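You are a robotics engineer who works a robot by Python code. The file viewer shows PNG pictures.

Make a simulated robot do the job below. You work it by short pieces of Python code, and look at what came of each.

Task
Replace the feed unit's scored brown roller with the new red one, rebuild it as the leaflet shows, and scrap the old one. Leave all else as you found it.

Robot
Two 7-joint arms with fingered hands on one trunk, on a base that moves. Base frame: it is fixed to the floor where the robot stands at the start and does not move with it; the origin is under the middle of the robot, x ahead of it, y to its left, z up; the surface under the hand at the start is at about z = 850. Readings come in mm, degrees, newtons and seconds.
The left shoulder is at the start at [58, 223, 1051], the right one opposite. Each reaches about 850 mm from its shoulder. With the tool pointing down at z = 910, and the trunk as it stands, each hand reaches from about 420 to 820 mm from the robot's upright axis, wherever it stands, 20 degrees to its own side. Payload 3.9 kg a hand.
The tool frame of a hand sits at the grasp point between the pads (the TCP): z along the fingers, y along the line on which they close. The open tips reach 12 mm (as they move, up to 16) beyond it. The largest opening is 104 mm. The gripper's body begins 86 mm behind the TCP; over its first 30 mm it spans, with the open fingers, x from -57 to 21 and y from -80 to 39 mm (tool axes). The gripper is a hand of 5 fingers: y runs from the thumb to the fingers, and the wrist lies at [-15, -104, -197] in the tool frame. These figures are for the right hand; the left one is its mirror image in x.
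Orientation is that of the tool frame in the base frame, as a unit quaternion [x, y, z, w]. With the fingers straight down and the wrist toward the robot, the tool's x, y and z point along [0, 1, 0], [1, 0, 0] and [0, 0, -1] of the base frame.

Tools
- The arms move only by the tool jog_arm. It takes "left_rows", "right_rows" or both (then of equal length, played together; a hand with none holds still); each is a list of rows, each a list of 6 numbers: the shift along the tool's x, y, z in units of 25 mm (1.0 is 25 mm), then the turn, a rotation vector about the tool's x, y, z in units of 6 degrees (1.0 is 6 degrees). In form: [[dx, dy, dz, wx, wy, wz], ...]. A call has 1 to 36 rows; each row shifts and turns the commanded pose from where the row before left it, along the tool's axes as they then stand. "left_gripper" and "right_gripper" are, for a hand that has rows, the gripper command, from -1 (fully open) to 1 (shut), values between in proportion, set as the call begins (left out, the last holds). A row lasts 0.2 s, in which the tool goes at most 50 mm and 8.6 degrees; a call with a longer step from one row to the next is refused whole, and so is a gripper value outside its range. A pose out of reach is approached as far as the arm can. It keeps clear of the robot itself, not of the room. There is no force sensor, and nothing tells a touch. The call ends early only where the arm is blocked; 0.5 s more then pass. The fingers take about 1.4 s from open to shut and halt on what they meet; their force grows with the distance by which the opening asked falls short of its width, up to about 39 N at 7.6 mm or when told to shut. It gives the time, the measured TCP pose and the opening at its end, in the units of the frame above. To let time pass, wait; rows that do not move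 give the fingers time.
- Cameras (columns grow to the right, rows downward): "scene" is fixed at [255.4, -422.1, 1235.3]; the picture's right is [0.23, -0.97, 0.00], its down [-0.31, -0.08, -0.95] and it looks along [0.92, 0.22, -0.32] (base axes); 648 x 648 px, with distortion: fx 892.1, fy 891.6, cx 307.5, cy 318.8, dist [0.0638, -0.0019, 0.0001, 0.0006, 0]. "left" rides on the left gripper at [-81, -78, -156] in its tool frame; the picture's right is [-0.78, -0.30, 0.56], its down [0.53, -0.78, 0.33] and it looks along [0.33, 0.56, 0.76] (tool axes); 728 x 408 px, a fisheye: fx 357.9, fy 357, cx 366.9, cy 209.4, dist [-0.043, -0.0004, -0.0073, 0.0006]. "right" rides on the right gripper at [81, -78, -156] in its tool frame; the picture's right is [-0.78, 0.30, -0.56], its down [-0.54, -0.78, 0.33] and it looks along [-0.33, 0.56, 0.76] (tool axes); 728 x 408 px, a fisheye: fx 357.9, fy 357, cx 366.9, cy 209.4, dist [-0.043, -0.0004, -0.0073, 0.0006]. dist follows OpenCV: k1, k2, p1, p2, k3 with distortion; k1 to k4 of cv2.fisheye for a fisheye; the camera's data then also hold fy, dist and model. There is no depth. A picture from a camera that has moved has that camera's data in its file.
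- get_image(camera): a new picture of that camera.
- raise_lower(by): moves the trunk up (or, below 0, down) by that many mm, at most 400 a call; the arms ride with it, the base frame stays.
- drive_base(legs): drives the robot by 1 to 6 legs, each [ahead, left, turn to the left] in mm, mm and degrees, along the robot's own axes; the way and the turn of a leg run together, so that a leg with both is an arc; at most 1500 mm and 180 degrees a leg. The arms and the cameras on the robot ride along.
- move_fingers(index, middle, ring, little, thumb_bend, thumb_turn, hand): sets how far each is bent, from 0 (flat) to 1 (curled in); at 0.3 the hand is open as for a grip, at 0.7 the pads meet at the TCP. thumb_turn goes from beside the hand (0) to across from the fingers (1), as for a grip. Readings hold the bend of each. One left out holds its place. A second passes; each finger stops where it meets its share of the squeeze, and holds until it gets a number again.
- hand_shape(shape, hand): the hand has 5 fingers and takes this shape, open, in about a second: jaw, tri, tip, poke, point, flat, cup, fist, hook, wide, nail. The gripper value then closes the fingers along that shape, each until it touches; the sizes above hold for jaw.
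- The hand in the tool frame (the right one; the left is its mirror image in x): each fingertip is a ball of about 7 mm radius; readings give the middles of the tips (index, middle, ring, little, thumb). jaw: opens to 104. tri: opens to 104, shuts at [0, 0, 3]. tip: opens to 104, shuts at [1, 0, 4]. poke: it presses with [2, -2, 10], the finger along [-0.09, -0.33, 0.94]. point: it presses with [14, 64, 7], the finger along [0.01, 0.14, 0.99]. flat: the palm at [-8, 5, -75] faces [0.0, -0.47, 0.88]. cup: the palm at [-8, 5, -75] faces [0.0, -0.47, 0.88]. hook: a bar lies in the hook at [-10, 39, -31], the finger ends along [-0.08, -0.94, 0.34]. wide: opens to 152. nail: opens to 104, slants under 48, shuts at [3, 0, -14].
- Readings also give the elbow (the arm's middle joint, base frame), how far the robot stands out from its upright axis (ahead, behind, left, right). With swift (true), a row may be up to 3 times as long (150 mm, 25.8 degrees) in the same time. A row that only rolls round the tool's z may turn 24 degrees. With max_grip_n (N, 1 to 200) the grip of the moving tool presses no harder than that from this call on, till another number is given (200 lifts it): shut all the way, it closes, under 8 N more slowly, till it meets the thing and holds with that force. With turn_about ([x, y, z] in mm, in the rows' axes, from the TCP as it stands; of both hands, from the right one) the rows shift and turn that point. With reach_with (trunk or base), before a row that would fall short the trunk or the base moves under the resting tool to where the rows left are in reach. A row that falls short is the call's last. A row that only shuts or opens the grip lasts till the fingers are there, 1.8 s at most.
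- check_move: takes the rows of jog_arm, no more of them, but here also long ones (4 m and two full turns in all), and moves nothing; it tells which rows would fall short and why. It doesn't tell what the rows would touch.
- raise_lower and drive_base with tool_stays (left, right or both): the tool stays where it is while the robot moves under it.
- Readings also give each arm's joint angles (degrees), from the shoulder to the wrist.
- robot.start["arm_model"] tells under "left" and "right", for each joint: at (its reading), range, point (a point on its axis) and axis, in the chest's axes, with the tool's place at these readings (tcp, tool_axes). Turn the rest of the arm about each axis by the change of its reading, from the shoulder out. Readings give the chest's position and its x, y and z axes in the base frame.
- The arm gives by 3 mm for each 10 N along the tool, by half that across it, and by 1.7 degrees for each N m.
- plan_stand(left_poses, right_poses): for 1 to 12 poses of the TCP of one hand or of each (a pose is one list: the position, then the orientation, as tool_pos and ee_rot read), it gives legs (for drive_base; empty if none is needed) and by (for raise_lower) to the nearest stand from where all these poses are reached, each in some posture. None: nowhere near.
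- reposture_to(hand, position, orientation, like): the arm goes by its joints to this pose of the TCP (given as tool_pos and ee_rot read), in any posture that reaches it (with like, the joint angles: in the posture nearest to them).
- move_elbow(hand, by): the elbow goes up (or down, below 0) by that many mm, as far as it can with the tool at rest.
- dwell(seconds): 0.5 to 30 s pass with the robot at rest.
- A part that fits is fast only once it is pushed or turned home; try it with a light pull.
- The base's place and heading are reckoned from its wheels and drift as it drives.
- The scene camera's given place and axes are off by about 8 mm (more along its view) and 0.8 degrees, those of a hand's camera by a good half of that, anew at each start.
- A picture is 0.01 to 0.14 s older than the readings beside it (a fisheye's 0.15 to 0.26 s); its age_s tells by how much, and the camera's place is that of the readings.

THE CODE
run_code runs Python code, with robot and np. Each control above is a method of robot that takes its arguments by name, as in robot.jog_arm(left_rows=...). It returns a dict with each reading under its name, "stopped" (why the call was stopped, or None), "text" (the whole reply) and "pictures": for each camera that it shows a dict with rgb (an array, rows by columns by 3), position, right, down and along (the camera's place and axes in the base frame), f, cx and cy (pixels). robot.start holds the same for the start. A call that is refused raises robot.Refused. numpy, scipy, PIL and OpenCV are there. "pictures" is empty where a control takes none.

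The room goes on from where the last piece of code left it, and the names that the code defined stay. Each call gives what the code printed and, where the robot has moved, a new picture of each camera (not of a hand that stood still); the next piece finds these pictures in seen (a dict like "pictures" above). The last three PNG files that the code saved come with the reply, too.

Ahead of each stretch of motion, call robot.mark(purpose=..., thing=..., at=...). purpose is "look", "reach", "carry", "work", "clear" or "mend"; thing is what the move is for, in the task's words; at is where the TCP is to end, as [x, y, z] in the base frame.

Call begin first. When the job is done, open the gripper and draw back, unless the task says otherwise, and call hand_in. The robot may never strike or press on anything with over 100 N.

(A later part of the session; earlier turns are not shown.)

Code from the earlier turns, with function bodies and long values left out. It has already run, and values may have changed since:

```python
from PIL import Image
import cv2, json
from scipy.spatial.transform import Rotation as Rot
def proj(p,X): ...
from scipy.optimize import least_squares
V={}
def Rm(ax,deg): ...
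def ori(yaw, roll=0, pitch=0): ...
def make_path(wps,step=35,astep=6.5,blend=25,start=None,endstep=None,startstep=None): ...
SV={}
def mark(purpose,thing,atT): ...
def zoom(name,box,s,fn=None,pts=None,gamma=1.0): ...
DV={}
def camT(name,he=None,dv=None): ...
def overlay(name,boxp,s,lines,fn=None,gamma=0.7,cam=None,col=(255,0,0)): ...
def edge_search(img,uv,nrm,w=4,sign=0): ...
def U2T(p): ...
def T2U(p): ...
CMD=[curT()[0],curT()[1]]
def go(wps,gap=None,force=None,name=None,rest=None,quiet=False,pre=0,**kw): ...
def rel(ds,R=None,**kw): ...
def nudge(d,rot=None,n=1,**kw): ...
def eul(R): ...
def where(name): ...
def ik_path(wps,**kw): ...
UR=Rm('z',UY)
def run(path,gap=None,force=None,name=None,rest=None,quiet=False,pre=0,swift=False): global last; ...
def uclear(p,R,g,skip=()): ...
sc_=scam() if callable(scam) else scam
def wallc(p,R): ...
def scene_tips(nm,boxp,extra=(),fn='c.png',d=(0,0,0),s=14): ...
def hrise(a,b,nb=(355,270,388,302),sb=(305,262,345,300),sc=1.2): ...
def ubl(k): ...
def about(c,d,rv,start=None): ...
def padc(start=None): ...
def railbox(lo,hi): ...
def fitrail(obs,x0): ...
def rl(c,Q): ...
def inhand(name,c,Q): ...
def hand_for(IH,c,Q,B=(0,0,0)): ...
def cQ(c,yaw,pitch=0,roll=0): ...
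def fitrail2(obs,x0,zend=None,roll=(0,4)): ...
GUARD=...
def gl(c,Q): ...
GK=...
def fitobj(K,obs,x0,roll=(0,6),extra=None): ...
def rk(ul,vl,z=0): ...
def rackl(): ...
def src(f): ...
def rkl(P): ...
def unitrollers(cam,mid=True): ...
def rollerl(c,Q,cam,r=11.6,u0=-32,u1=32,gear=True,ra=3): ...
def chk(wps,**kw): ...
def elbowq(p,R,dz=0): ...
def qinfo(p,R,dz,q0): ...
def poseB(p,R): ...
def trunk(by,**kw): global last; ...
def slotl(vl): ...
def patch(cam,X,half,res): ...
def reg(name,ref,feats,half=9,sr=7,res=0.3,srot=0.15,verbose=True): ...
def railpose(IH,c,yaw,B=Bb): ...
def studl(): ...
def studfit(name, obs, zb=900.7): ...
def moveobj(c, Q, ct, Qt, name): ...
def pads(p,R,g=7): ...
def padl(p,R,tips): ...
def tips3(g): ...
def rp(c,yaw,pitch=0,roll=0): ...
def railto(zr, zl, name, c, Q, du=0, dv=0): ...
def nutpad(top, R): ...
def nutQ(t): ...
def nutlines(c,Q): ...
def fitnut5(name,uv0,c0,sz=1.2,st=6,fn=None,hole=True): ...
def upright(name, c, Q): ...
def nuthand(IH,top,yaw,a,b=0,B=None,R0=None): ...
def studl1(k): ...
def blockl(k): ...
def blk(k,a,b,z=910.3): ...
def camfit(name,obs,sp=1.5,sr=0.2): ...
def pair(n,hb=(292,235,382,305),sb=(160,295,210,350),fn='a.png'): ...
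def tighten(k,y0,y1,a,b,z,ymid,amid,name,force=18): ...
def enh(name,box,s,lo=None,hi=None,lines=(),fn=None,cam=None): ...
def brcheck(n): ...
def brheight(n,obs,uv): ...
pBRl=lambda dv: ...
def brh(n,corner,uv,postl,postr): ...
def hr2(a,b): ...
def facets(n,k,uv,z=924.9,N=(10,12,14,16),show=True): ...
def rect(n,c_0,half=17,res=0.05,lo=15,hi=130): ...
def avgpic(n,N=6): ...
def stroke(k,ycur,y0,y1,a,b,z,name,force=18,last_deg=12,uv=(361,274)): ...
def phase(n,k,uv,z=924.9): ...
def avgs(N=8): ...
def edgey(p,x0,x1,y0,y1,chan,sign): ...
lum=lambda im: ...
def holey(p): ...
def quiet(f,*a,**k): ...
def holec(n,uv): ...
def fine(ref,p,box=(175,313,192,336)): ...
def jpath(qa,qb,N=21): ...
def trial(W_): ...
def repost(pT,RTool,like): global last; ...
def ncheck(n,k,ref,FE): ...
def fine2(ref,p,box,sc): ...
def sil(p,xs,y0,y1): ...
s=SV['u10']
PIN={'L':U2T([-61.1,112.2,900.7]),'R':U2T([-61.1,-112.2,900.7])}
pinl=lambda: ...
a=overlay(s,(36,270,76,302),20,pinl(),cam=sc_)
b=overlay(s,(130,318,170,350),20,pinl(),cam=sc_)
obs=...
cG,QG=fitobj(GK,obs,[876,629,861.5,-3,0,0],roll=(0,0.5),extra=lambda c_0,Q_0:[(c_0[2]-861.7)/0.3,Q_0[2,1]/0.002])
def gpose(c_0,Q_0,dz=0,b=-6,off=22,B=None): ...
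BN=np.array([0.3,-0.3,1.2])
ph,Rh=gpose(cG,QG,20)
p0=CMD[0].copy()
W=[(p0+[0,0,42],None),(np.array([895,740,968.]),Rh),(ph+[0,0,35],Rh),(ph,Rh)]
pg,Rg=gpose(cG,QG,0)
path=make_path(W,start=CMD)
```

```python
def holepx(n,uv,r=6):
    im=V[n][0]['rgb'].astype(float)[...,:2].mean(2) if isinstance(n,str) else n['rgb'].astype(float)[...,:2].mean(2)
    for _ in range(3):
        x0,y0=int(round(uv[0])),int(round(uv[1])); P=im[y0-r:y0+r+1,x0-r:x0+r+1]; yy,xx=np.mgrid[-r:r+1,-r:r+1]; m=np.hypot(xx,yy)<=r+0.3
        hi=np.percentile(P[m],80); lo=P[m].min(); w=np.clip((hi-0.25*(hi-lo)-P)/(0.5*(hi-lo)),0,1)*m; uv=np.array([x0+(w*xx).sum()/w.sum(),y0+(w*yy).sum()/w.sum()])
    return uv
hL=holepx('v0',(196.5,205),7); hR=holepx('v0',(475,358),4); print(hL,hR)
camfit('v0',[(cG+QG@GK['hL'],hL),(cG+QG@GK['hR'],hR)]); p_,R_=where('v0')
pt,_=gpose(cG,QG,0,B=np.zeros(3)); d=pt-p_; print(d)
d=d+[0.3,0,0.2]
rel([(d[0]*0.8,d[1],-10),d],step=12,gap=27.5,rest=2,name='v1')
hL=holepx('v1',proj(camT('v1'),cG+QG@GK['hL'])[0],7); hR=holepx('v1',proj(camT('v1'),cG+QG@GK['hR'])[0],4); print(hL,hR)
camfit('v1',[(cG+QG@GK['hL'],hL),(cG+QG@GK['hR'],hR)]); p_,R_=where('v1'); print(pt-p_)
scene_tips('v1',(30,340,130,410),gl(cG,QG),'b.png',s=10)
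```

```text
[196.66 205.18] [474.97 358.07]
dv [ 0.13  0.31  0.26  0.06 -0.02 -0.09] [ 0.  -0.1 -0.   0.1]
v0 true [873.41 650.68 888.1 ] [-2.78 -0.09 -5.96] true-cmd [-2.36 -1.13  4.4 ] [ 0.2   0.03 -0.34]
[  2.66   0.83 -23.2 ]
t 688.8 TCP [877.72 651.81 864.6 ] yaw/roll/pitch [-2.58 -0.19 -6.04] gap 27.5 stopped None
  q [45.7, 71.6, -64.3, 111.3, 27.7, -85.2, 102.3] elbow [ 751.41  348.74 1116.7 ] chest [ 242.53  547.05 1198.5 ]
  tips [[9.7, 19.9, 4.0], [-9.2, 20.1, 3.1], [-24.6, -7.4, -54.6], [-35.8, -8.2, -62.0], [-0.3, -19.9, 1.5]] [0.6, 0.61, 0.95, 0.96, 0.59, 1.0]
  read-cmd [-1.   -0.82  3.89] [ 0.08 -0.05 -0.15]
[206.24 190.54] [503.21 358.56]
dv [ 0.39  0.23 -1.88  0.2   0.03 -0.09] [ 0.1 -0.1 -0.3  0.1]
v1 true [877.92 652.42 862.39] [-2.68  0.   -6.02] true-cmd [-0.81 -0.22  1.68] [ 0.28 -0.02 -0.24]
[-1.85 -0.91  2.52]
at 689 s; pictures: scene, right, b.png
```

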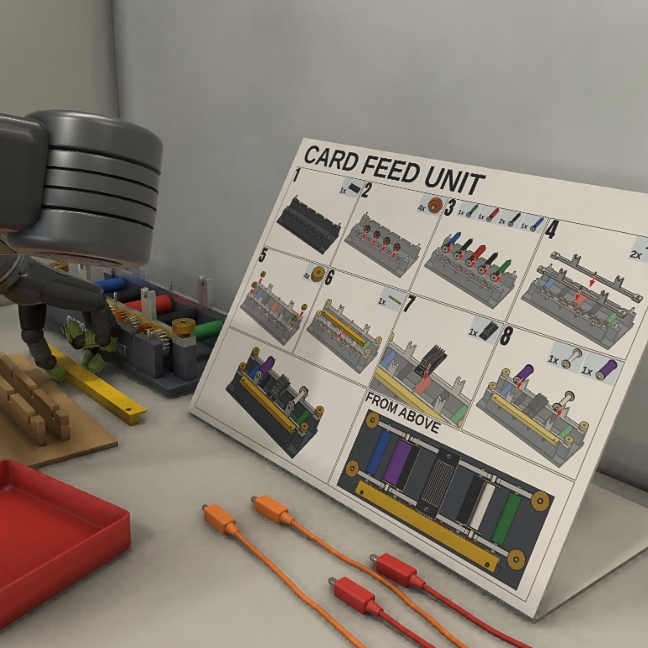

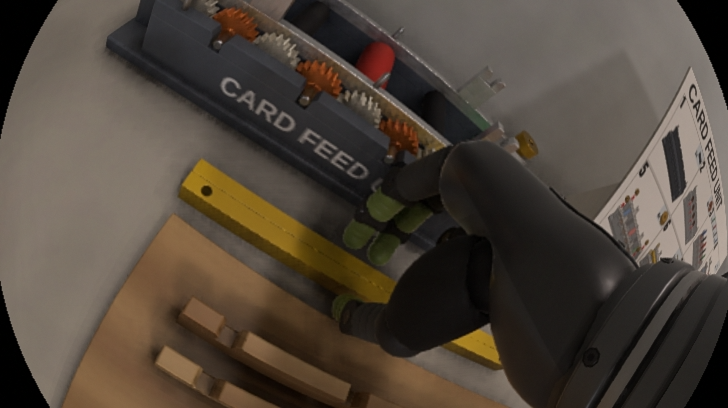

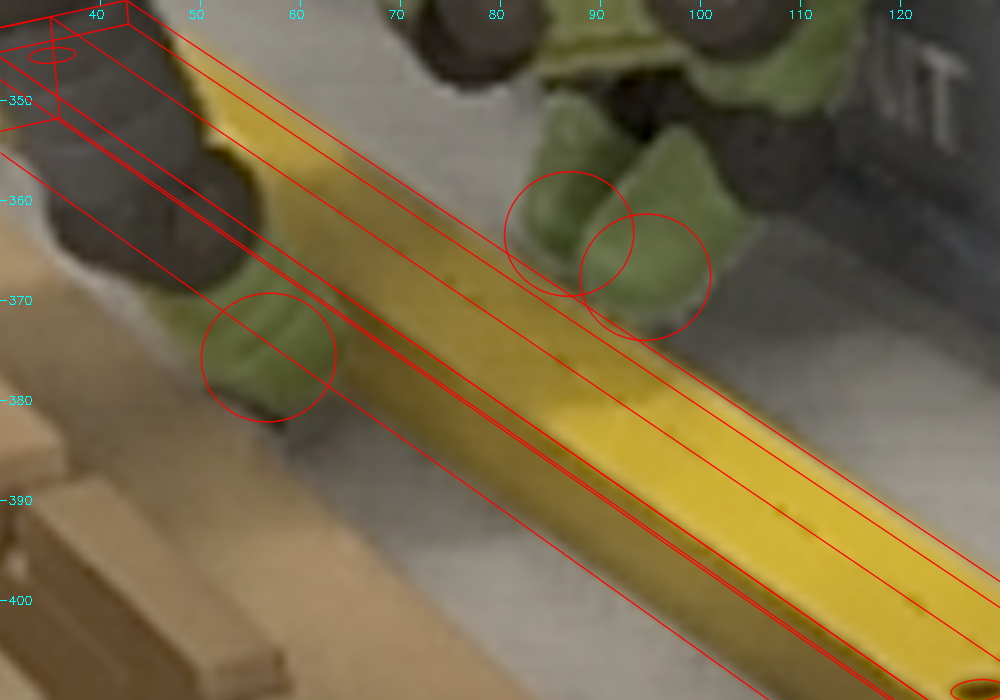

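```python
yel=lambda im: ((im[...,0].astype(float)+im[...,1])/2-im[...,2])/(im.astype(float).sum(2)/3+25)
def gedges(c_0,Q_0,cam,img,vr,sr=3,which=('rear','frontb')):
    # edge points of the guard's long silhouette edges: list of (model point, pixel, normal)
    ch=cv2.GaussianBlur(yel(img).astype(np.float32),(0,0),0.5)[...,None]*100; out=[]
    for w_ in which:
        a,z={'rear':(9.65,0),'frontb':(-9.65,-12.8)}[w_]
        for v0,v1 in vr[w_]:
            L_=np.c_[np.full(12,a),np.linspace(v0,v1,12),np.full(12,z)]; uv=proj(cam,L_@Q_0.T+c_0); t=np.gradient(uv,axis=0); n=np.c_[t[:,1],-t[:,0]]; n/=np.linalg.norm(n,axis=1)[:,None]
            e,s_=edge_search(ch,uv,n,sr); out+=[(L_[i],e[i],n[i]) for i in range(12) if s_[i]>0.4*np.percentile(s_,80)]
    return out
DV.pop('v1'); cam=camT('v1')
E=gedges(cG,QG,cam,V['v1'][0]['rgb'],{'rear':[(45,120),(-90,-82)],'frontb':[(50,120),(-108,-72)]})
def f(x):
    c_0=camT('v1',dv=x); return np.r_[(proj(c_0,cG+QG@GK['hL'])[0]-hL)/0.3,[(proj(c_0,cG+QG@L_)[0]-e)@n/1.0 for L_,e,n in E],x[:3]/1.2,x[3:]/0.2]
s_=least_squares(f,np.zeros(6),loss='soft_l1'); DV['v1']=s_.x; print(s_.x.round(2),f(s_.x).round(1)); p_,R_=where('v1'); print(pt-p_)
scene_tips('v1',(30,340,130,410),gl(cG,QG),'b.png',s=10,d=(0,0,0.9))
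```

```text
[-1.2   0.5   0.94  0.02  0.05 -0.07] [ 0.1 -0.2  0.1  0.5 -0.3 -0.1 -0.  -0.1 -0.  -0.  -0.2 -0.  -0.4 -0.2 -0.2 -0.2 -0.2 -0.2 -0.2 -0.2 -0.2 -0.4 -0.4 -0.2  0.   0.1 -0.1  0.1  0.1
  0.2  0.1  0.2  0.1  0.2  0.2  0.2  0.2  0.3  0.2  0.3  0.3  0.1  0.2  0.2  0.3  0.1  0.1  0.2  0.2  0.2 -1.   0.4  0.8  0.1  0.2 -0.4]
v1 true [876.3  652.26 865.44] [-2.65 -0.17 -6.  ] true-cmd [-2.43 -0.38  4.73] [ 0.1  -0.   -0.23]
[-0.23 -0.75 -0.54]
at 689 s; pictures: b.png
```

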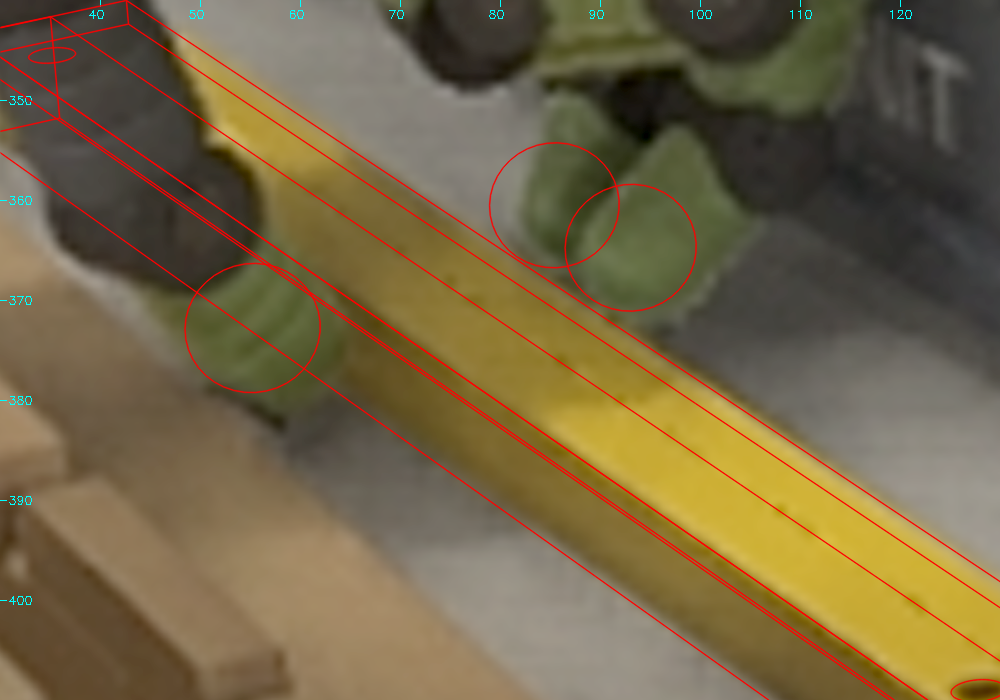

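```python
nudge((-1.1,0,0),gap=13,force=15,rest=3,name='v2'); avgpic('v2'); SV['v2']=avgs(4)
overlay('v2',(150,130,520,400),3,gl(cG,QG),'a.png')
overlay(SV['v2'],(30,340,155,432),9,gl(cG,QG),'b.png',cam=sc_);
```

```text
t 690.2 TCP [876.92 653.32 863.6 ] yaw/roll/pitch [-2.68 -0.24 -5.89] gap 16.6 stopped None
  q [45.6, 71.5, -64.3, 111.2, 27.9, -85.2, 102.3] elbow [ 749.31  349.83 1117.2 ] chest [ 243.11  547.09 1198.5 ]
  tips [[9.0, 12.7, 3.6], [-8.6, 13.1, 2.8], [-23.4, -7.7, -61.0], [-35.8, -7.0, -66.8], [0.2, -14.9, 2.6]] [0.65, 0.66, 0.99, 1.0, 0.63, 1.0]
  read-cmd [-0.71  0.69  2.89] [ 0.04  0.1  -0.26]
at 690 s; pictures: scene, right, a.png, b.png
```

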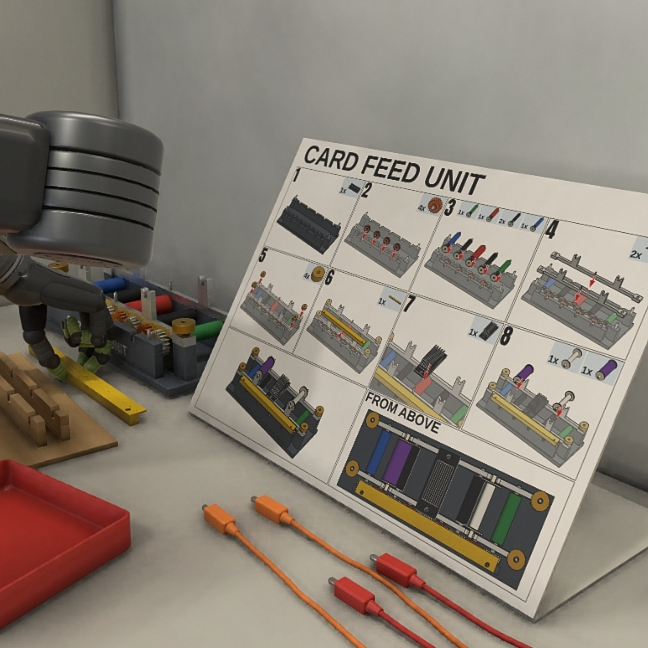

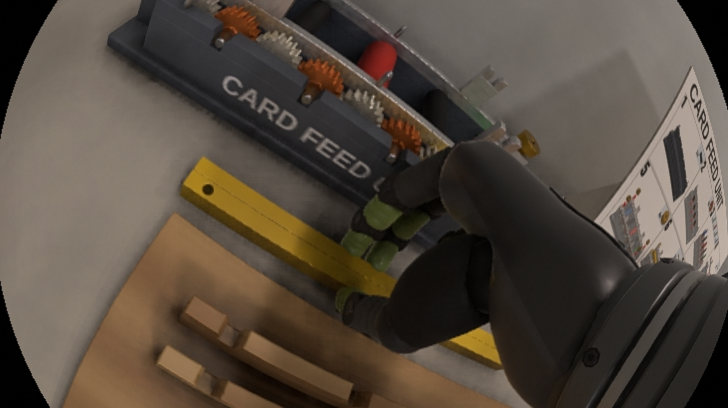

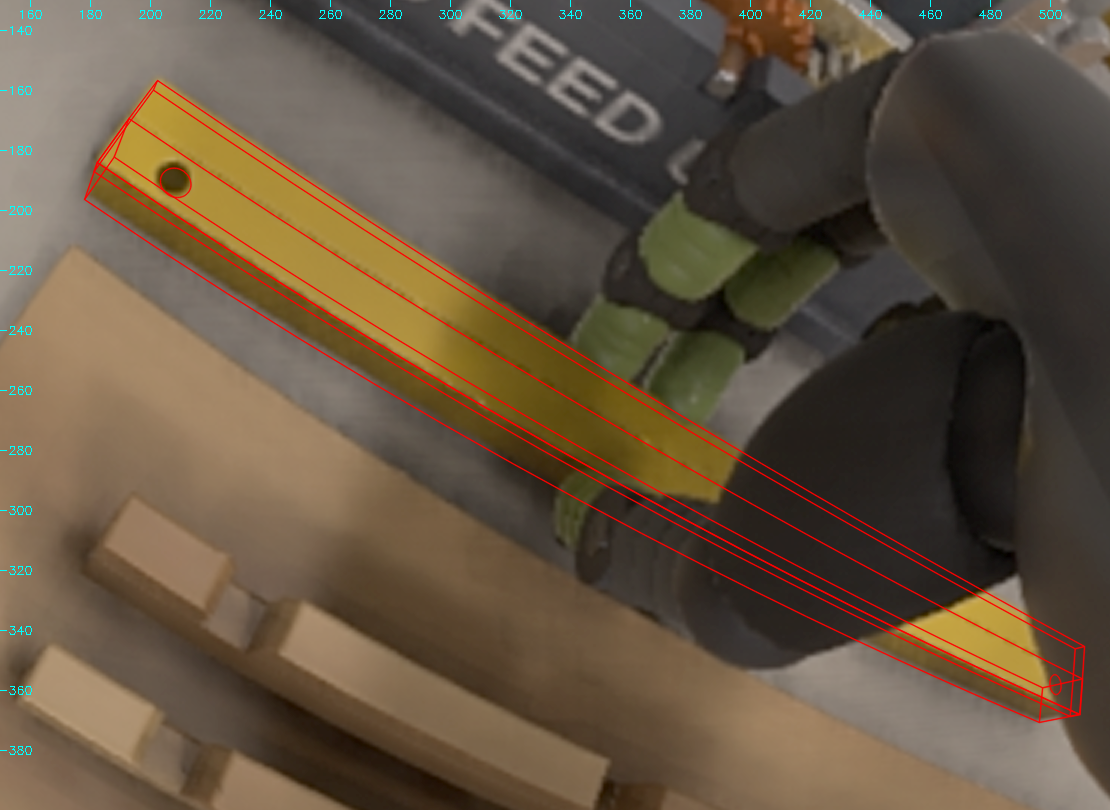

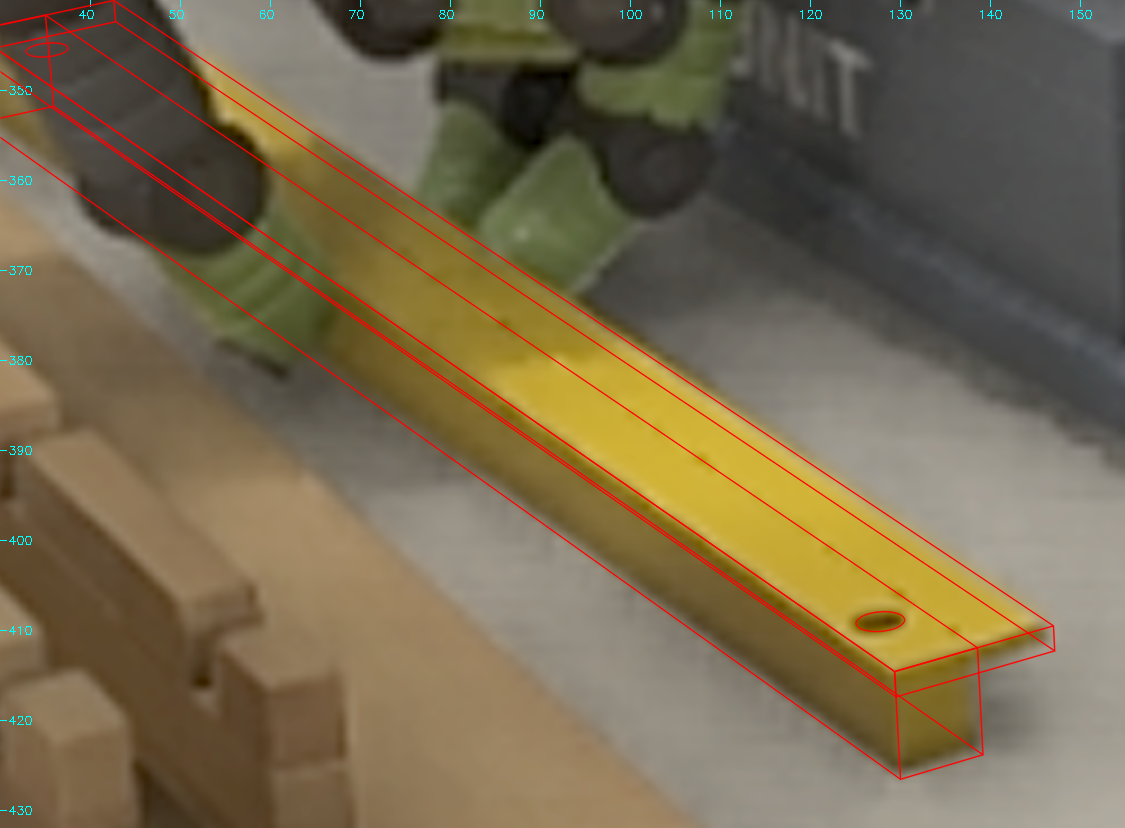

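```python
hL=holepx('v2',(207.5,189),7); cam=camT('v2')
E=gedges(cG,QG,cam,V['v2'][0]['rgb'],{'rear':[(45,120),(-90,-82)],'frontb':[(50,120),(-108,-72)]})
def f(x):
    c_0=camT('v2',dv=x); return np.r_[(proj(c_0,cG+QG@GK['hL'])[0]-hL)/0.3,[(proj(c_0,cG+QG@L_)[0]-e)@n/1.0 for L_,e,n in E],(x[:3]-[0,-1,1])/0.8,x[3:]/0.2]
s_=least_squares(f,np.zeros(6),loss='soft_l1'); DV['v2']=s_.x; print(s_.x.round(2)); where('v2')
IG2=inhand('v2',cG,QG); print(IG2)
cS=U2T([-56.4,0,913.5]); QS=UR.copy()
BN=np.array([-0.5,-0.3,2.5])
pH,RH=hand_for(IG2,cS+UR@[-1,0,0]+[0,0,17],QS,BN); print(pH,eul(RH))
mark('carry','yellow guard onto its two pins',pH-[0,0,11])
p0=CMD[0].copy()
W=[(p0+[0,3,45],None),(np.array([895,pH[1],950.]),RH),(pH+[-3,0,14],RH),(pH,RH)]
ik_path(W,step=22); r=chk(W,step=22)
for p,R in make_path(W,start=CMD,step=22): print(T2U(p+BN+R@IG2[0]).round(0),uclear(p+BN,R,17)[:2])
```

```text
[-0.91 -0.68  1.22 -0.06  0.17  0.04]
v2 true [875.63 652.56 864.64] [-2.63 -0.29 -5.72] true-cmd [-2.   -0.08  3.93] [-0.01  0.27 -0.22]
(array([-23.03,   1.16,   3.1 ]), array([[ 0.  ,  1.  ,  0.  ],
       [ 0.99, -0.  ,  0.1 ],
       [ 0.1 , -0.  , -1.  ]]))
[938.11 720.59 930.97] [-0.67 -0.06 -5.73]
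10 rows; leaflet 117 wall 121 ikerr 0.0 end q [ 59.  61. -60.  95.  33. -87.  85.] elbow [ 762.  409. 1114.]
10 every row is in reach
right fingertips at the last pose, as now bent (base frame): [[1198.0, 54.0, 931.0], [1188.0, 39.0, 932.0], [1157.0, 43.0, 994.0], [1149.0, 33.0, 1000.0], [1169.0, 63.0, 930.0]]
[-118.  -68.  869.] (np.float64(10.5), 'front')
[-118.  -67.  885.] (np.float64(14.7), 'front')
[-117.  -61.  904.] (np.float64(20.8), 'front')
[-113.  -47.  918.] (np.float64(27.7), 'front')
[-108.  -29.  930.] (np.float64(31.7), 'front')
[-103.  -12.  942.] (np.float64(37.3), 'gears')
[-91.  -2. 947.] (np.float64(34.4), 'gears')
[-71.  -0. 946.] (np.float64(27.7), 'gears')
[-59.  -0. 939.] (np.float64(20.9), 'gears')
[-57.  -0. 930.] (np.float64(12.6), 'gears')
at 690 s; pictures: scene
```

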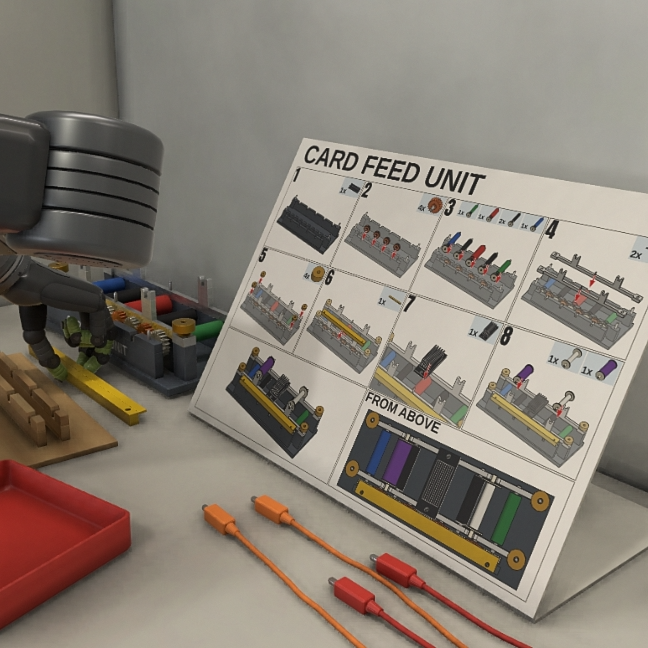

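```python
pH,RH=hand_for(IG2,cS+UR@[-2,0,0]+[0,0,26],QS,BN)
W=[(p0+[0,3,45],None),(np.array([897,pH[1],950.]),RH),(pH+[-6,0,7],RH),(pH,RH)]
go(W,step=22,name='v3',rest=5); avgpic('v3'); SV['v3']=avgs(4)
p_,R_=where('v3'); cg,Qg=p_+R_@IG2[0],R_@IG2[1]
overlay('v3',(130,100,520,400),3,gl(cg,Qg)+pinl(),'a.png')
overlay(SV['v3'],(30,245,180,355),8,gl(cg,Qg)+pinl(),'b.png',cam=sc_);
```

```text
t 693.5 TCP [938.36 721.67 943.  ] yaw/roll/pitch [-0.63 -0.07 -5.54] gap 15.3 stopped None
  q [59.8, 62.3, -60.1, 96.2, 33.7, -88.7, 84.5] elbow [ 766.6   408.59 1117.9 ] chest [ 244.47  547.06 1199.8 ]
  tips [[9.3, 13.8, 5.0], [-8.6, 13.8, 4.7], [-25.0, -3.9, -65.4], [-37.0, -4.7, -71.3], [-1.2, -14.6, 1.9]] [0.65, 0.65, 1.0, 1.0, 0.64, 1.0]
  read-cmd [1.25 1.07 3.03] [-0.02  0.19  0.04]
v3 true [938.36 721.67 943.  ] [-0.63 -0.07 -5.54] true-cmd [1.25 1.07 3.03] [-0.02  0.19  0.04]
at 694 s; pictures: scene, right, a.png, b.png
```

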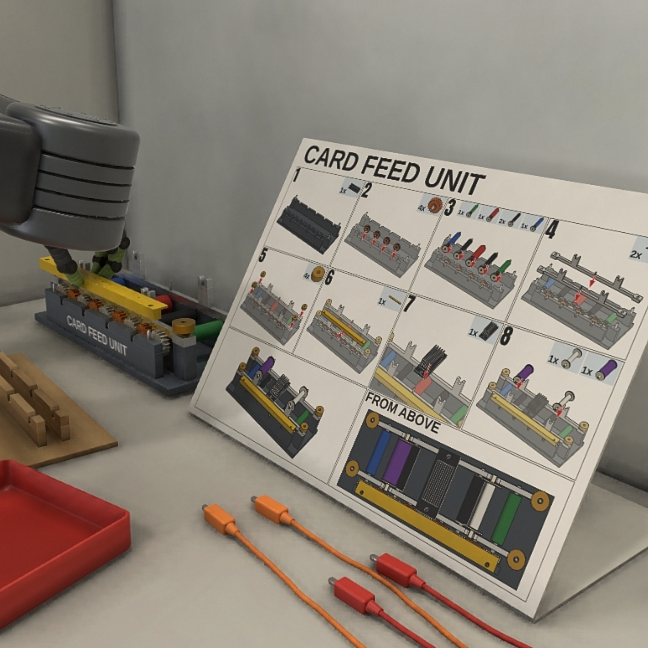

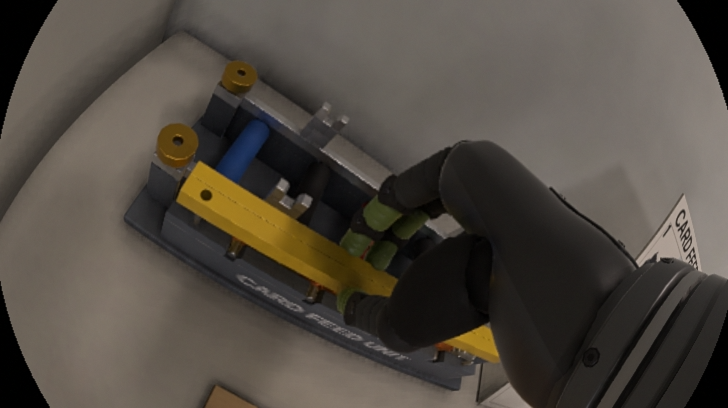

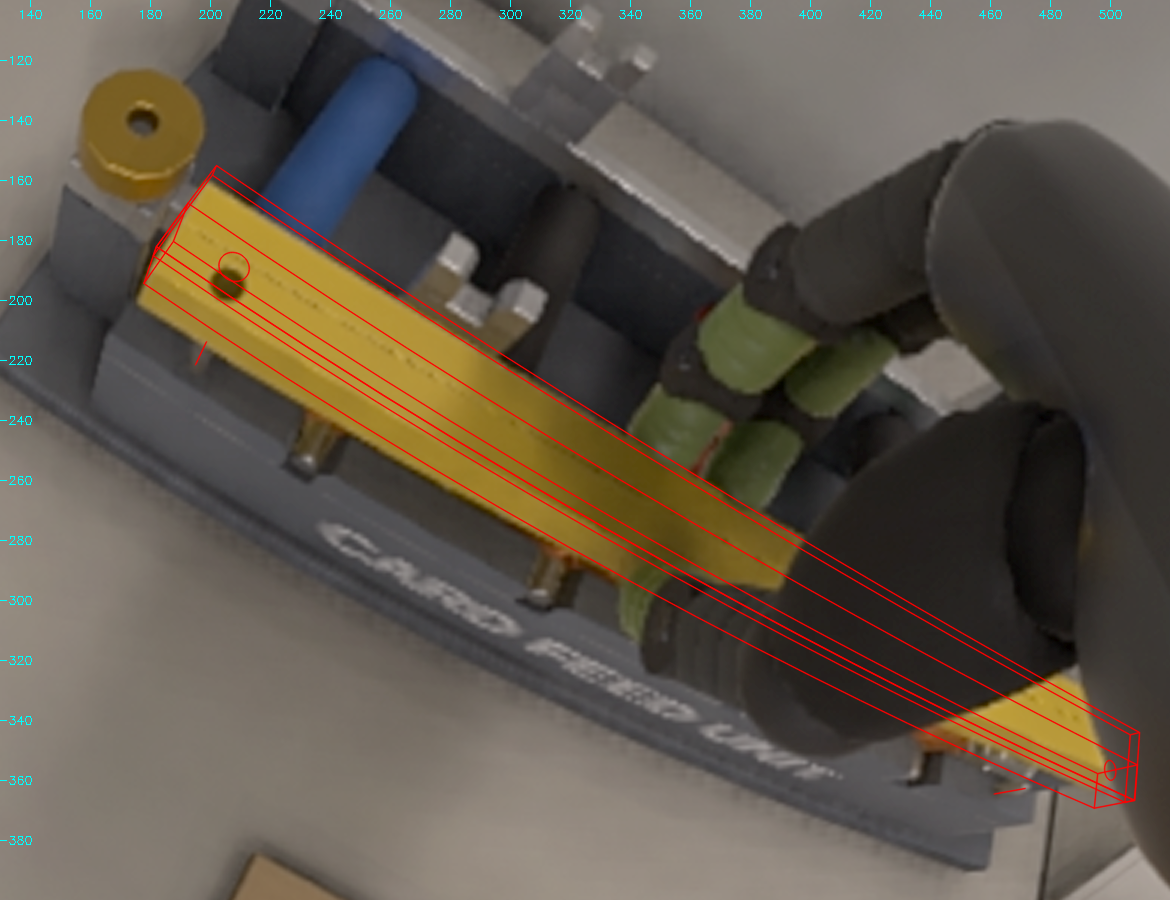

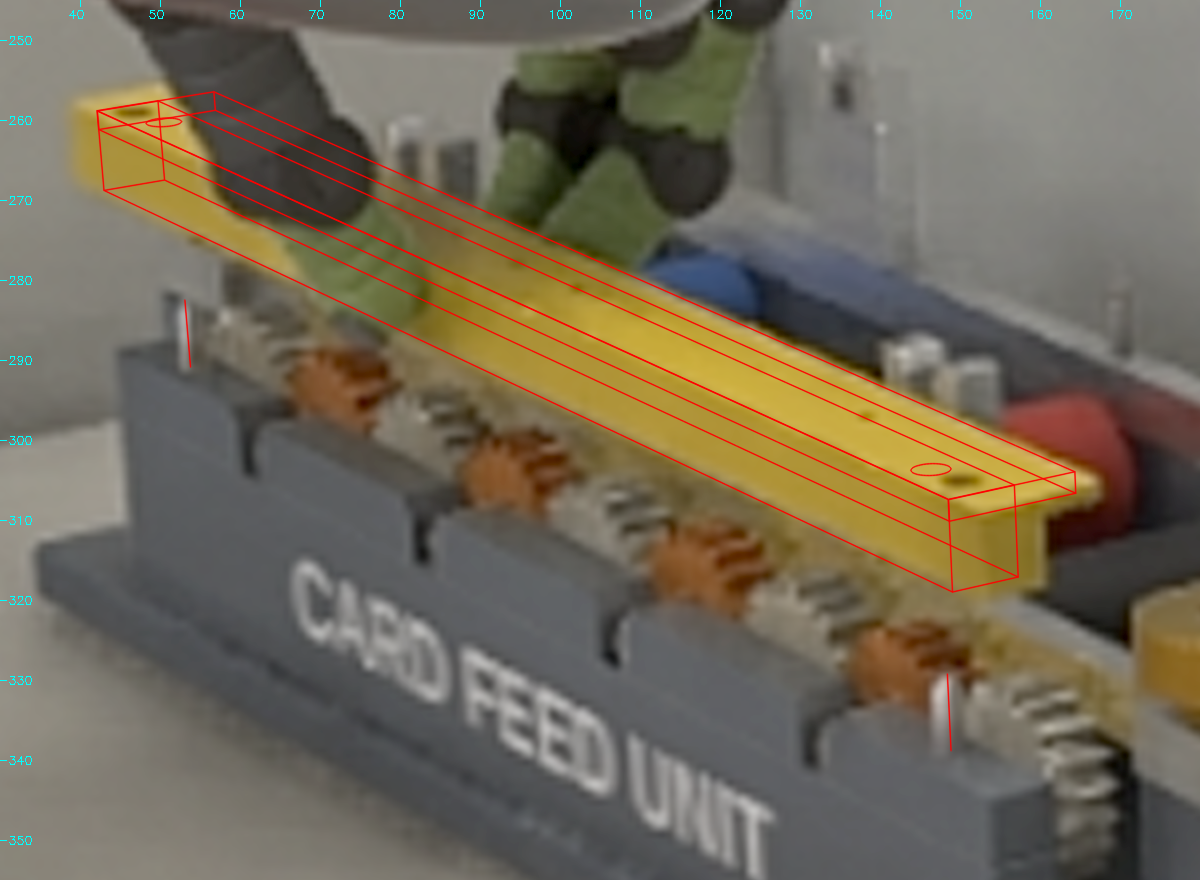

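```python
a=np.hstack([zoom(SV['v3'],(34,250,66,274),22,gamma=0.8),zoom(SV['v3'],(140,298,172,322),22,gamma=0.8)])
b=np.hstack([zoom(SV['e0'],(41,272,73,296),22,gamma=0.8),zoom(SV['e0'],(138,321,170,345),22,gamma=0.8)])
Image.fromarray(np.vstack([a,b])).save('a.png')
a=np.hstack([zoom('v3',(165,150,235,235),9,gamma=0.8),zoom('e0',(135,130,205,215),9,gamma=0.8),zoom('v3',(435,315,505,400),9,gamma=0.7)])
Image.fromarray(a).save('b.png')
Image.fromarray(np.hstack([zoom('e0',(80,20,500,400),2.2,gamma=0.7),zoom('v3',(80,20,500,400),2.2,gamma=0.7)])).save('c.png')
```

```text
at 694 s; pictures: a.png, b.png, c.png
```

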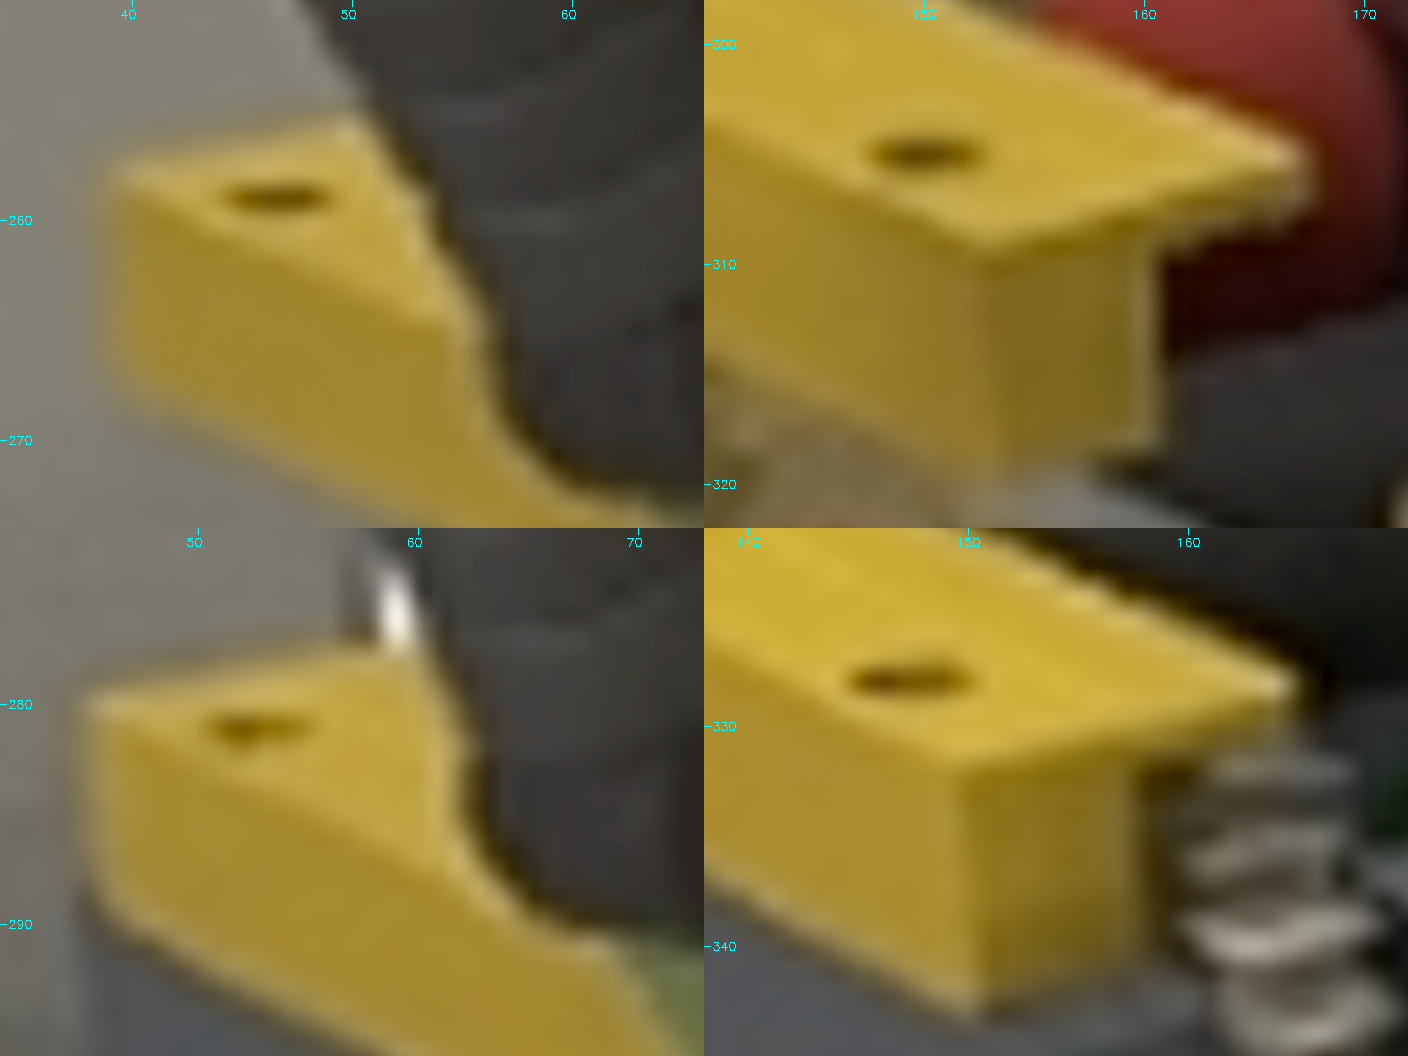

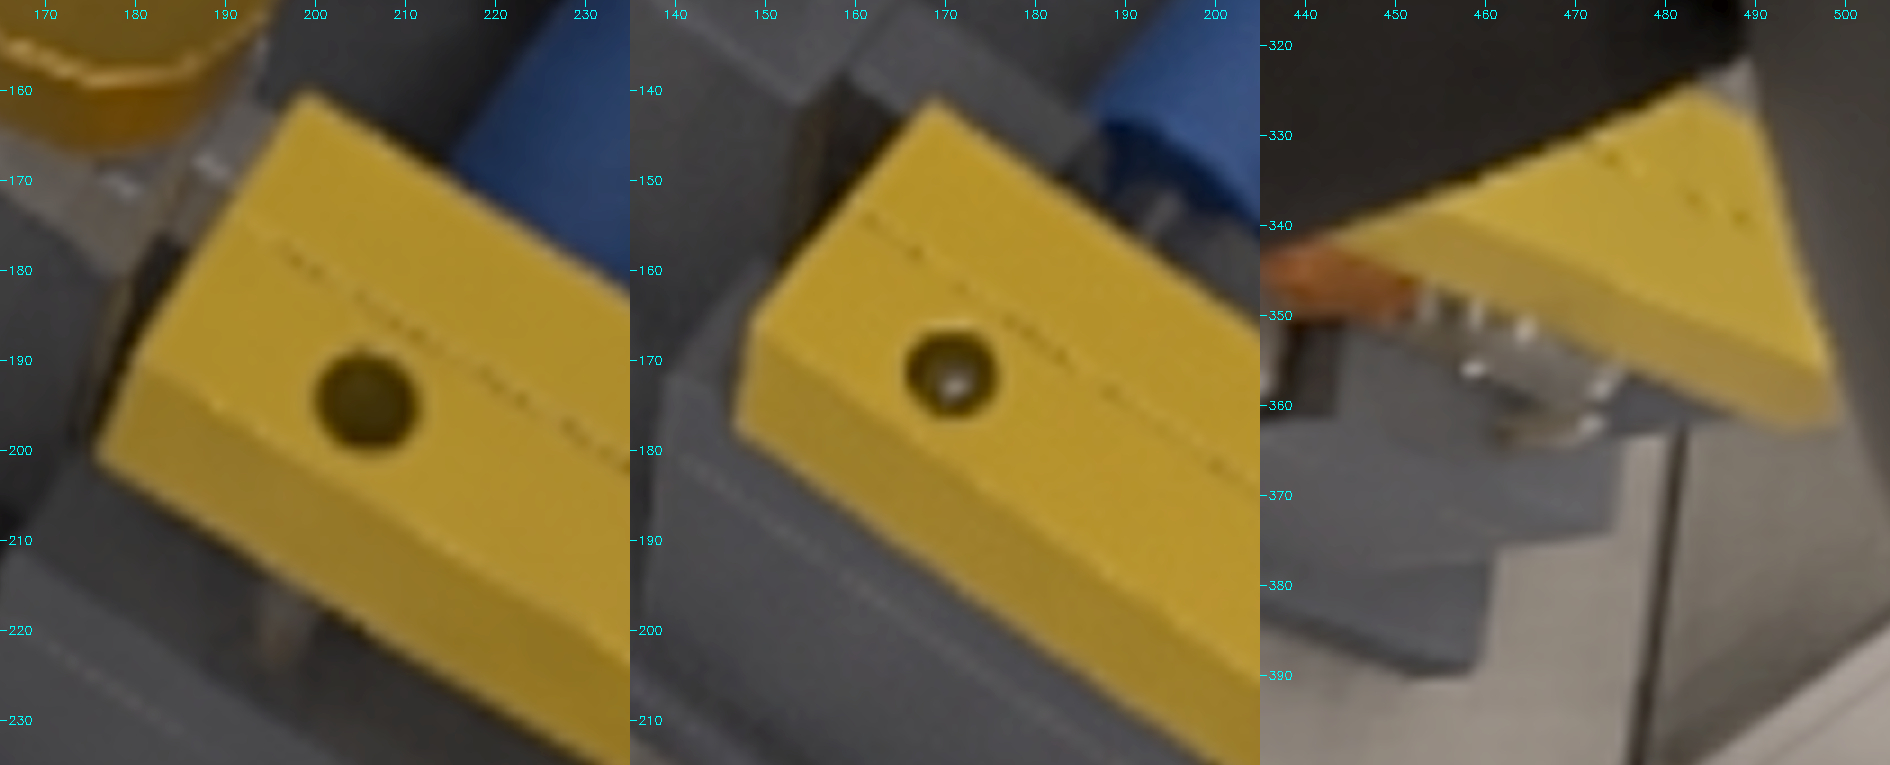

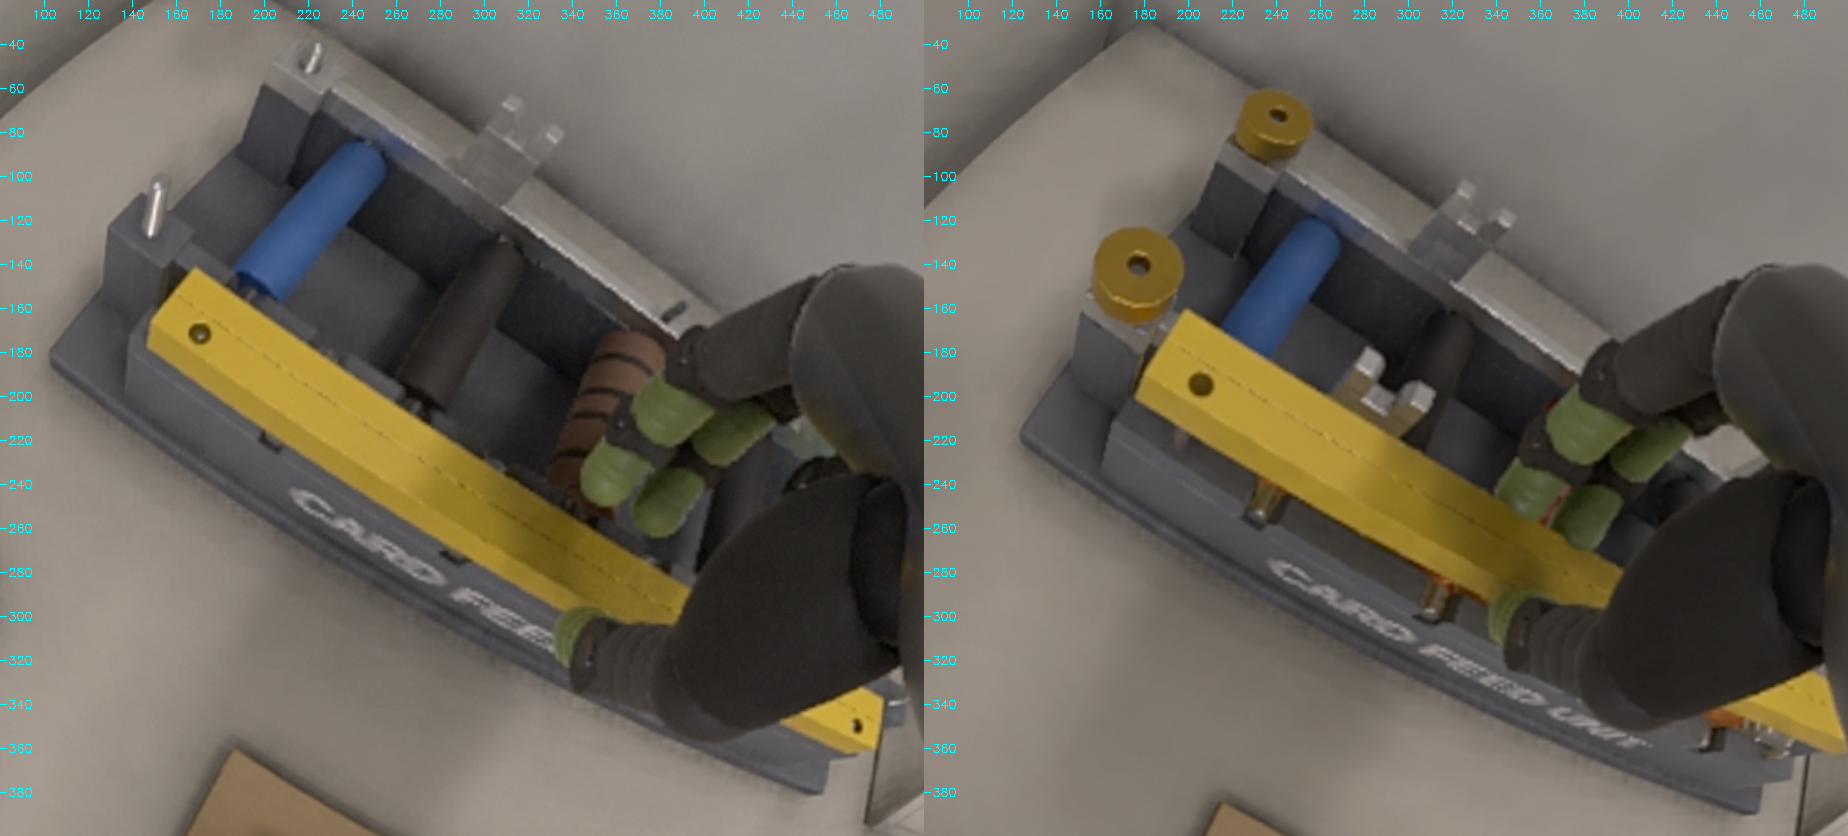

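```python
GW=lambda k,c_0=cS,Q_0=QS: c_0+Q_0@np.array(GK[k],float)
he0={'hL':holepx('e0',(170.6,171.6),7)*0+[170.6,171.6],'hR':holepx('e0',(469,350),4),'BL':(168.8,140.6),'FL':(148.2,165.4),'FLb':(146.3,177.8)}
camfit('e0',[(GW(k),uv) for k,uv in he0.items()])
se0={'hL':(52.7,281.1),'hR':(147.4,328.0),'FL':(44.6,279.4),'FR':(149.6,332.1),'BR':(165.4,328.0),'FRb':(150.2,343.6)}
SB={k:np.array(uv)-proj(sc_,GW(k))[0] for k,uv in se0.items()}; print({k:v.round(1).tolist() for k,v in SB.items()})
FE_G=[(104,182,857),(138,198,857),(222,250,880),(270,277,880),(453,380,853),(312,67,943.5),(331,81,943.5),(309,113,910.3),(205,48,910.3),(248,90,898),(187,362,854)]
FE_G=FE_G[:-1]
reg('v3','e0',FE_G,half=10,sr=6); where('v3')
def gfit(n,hobs,sobs,x0,edges=True):
    cam=camT(n); c_0,Q_0=x0
    for it in range(2):
        E=gedges(c_0,Q_0,cam,V[n][0]['rgb'],{'rear':[(60,120),(-86,-78)],'frontb':[(50,120),(-105,-72)]},sr=2.5) if (edges and it) else []
        def f(x):
            Q_=Rot.from_rotvec(np.radians(x[3:])).as_matrix()@Q_0; c_1=c_0+x[:3]
            r=[(proj(cam,GW(k,c_1,Q_))[0]-uv)/(0.3 if k[0]=='h' else 0.5) for k,uv in hobs.items()]+[(proj(sc_,GW(k,c_1,Q_))[0]+SB[k]-uv)/(0.25 if k[0]=='h' else 0.45) for k,uv in sobs.items()]
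            r+=[[(proj(cam,c_1+Q_@L_)[0]-e)@nn/1.5 for L_,e,nn in E],[x[4]/8]]
            return np.concatenate(r)
        s_=least_squares(f,np.zeros(6),loss='soft_l1'); res=f(s_.x); Q_0=Rot.from_rotvec(np.radians(s_.x[3:])).as_matrix()@Q_0; c_0=c_0+s_.x[:3]
    print('res',res[:2*len(hobs)+2*len(sobs)].round(1),'edge mean',res[2*len(hobs)+2*len(sobs):-1].mean().round(2) if E else None)
    greport(c_0,Q_0); return c_0,Q_0
def greport(c_0,Q_0):
    print('centre',T2U(c_0).round(2),'rot vs seat (u,v,z)',np.degrees(Rot.from_matrix(Q_0@QS.T).as_rotvec()).round(2))
    for k in 'LR':
        b_=c_0+Q_0@(np.array(GK['h'+k])+[0,0,-12.8]); print('  hole mouth',k,'- pin tip',(b_-PIN[k]-[0,0,11]).round(2))
cg,Qg=gfit('v3',{'hL':holepx('v3',(205.7,194.4),8),'BL':(199,159.7),'FL':(180.1,189.3),'FLb':(175.5,201.2)},{'hL':(46.6,259.05),'hR':(150.0,305.05),'FL':(38.7,257.4),'FR':(152.5,309.3),'BR':(167.7,305.1),'FRb':(153.4,320.6)},(cg,Qg))
```

```text
dv [ 1.28  0.14  1.08 -0.02 -0.1   0.1 ] [ 0.6  0.2  0.1 -0.1 -0.3  0.1 -0.3  0.1 -0.1 -0.5]
{'hL': [-0.2, 0.1], 'hR': [-0.9, 0.4], 'FL': [-0.1, -0.1], 'FR': [-0.9, 0.5], 'BR': [-0.7, 0.2], 'FRb': [-0.8, 0.6]}
  skip (331, 81, 943.5) 0.78
  skip (205, 48, 910.3) 0.39
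reg 8 dv [-0.   -0.42  0.84  0.3  -0.03 -0.01] res px [ 0.6  0.1 -3.1 -2.3  0.5  0.4  0.1  0.2 -0.4  0.1 -0.1 -0.1 -0.7 -0.9  0.4  0.1]
  ref-now [ -1.72 -24.14 -14.8 ] [-0.2   1.67  0.58]
v3 true [938.42 722.01 943.47] [-0.67  0.22 -5.57] true-cmd [1.31 1.41 3.5 ] [0.28 0.16 0.03]
res [ 1.2  0.8 -0.7  0.5 -1.3 -0.3 -0.5 -0.6  1.5 -0.5 -0.6  0.3 -0.5 -0.3  0.3 -0.3  0.7 -0.1 -0.5  0.3] edge mean -0.07
centre [-56.32   0.97 940.37] rot vs seat (u,v,z) [ 1.18 -0.4   2.41]
  hole mouth L - pin tip [-4.55  0.96 18.13]
  hole mouth R - pin tip [ 4.9   1.13 13.54]
at 694 s; pictures: none, as the robot has not moved
```

```python
pn,Rn=moveobj(cg,Qg,cS+[0,0,14.0],QS,'v3'); print(pn-CMD[0],eul(Rn))
IG3=inhand('v3',cg,Qg)
go([(pn+[0,0,5],Rn),(pn,Rn)],step=8,astep=1.5,name='v4',rest=4); avgpic('v4'); SV['v4']=avgs(6)
reg('v4','e0',FE_G,half=10,sr=6,verbose=False); p_,R_=where('v4'); cg,Qg=p_+R_@IG3[0],R_@IG3[1]; greport(cg,Qg)
def gauto(n,cg,Qg):
    cam=camT(n); h={'hL':holepx(n,proj(cam,GW('hL',cg,Qg))[0],8)}; s={}
    for k in ('hL','hR'):
        u0=proj(sc_,GW(k,cg,Qg))[0]+SB[k]; im=SV[n]['rgb'].astype(float)[...,:2].mean(2); x0,y0=int(round(u0[0])),int(round(u0[1])); P=im[y0-1:y0+2,x0-4:x0+5]; w=np.clip(np.percentile(P,85)-8-P,0,None); yy,xx=np.mgrid[-1:2,-4:5]
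        s[k]=np.array([x0+(w*xx).sum()/w.sum(),y0+(w*yy).sum()/w.sum()])
    print(h,s); return h,s
h_,s_1=gauto('v4',cg,Qg)
a=np.hstack([zoom(SV['v4'],(40,262,72,294),22,gamma=0.8,pts=[s_1['hL']]),zoom(SV['v4'],(138,310,170,342),22,gamma=0.8,pts=[s_1['hR']])])
Image.fromarray(a).save('a.png')
Image.fromarray(np.hstack([zoom('v4',(165,150,235,235),9,gamma=0.8),zoom('v4',(435,315,505,400),9,gamma=0.7)])).save('b.png')
```

```text
[  0.93  -0.87 -13.35] [-2.96 -1.46 -5.3 ]
t 695.8 TCP [937.62 719.94 928.7 ] yaw/roll/pitch [-3.05 -1.05 -5.19] gap 15.4 stopped None
  q [59.0, 60.7, -60.6, 94.2, 32.7, -89.8, 86.0] elbow [ 765.86  413.32 1111.2 ] chest [ 244.41  547.14 1199.8 ]
  tips [[10.0, 13.6, 3.7], [-9.1, 14.1, 4.1], [-25.0, -3.9, -65.4], [-37.0, -4.7, -71.3], [-0.5, -14.8, 2.9]] [0.65, 0.65, 1.0, 1.0, 0.64, 1.0]
  read-cmd [-0.42  0.21  2.08] [ 0.42  0.11 -0.06]
v4 true [939.08 721.76 930.  ] [-2.9  -0.81 -5.2 ] true-cmd [1.04 2.04 3.39] [0.65 0.11 0.11]
centre [-56.63   0.65 927.24] rot vs seat (u,v,z) [ 0.36 -0.05  0.09]
  hole mouth L - pin tip [-0.4   0.72  3.44]
  hole mouth R - pin tip [-0.04  0.72  2.03]
{'hL': array([205.69, 191.85])} {'hL': array([ 53.1 , 269.87]), 'hR': array([145.14, 317.  ])}
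at 696 s; pictures: scene, right, a.png, b.png
```

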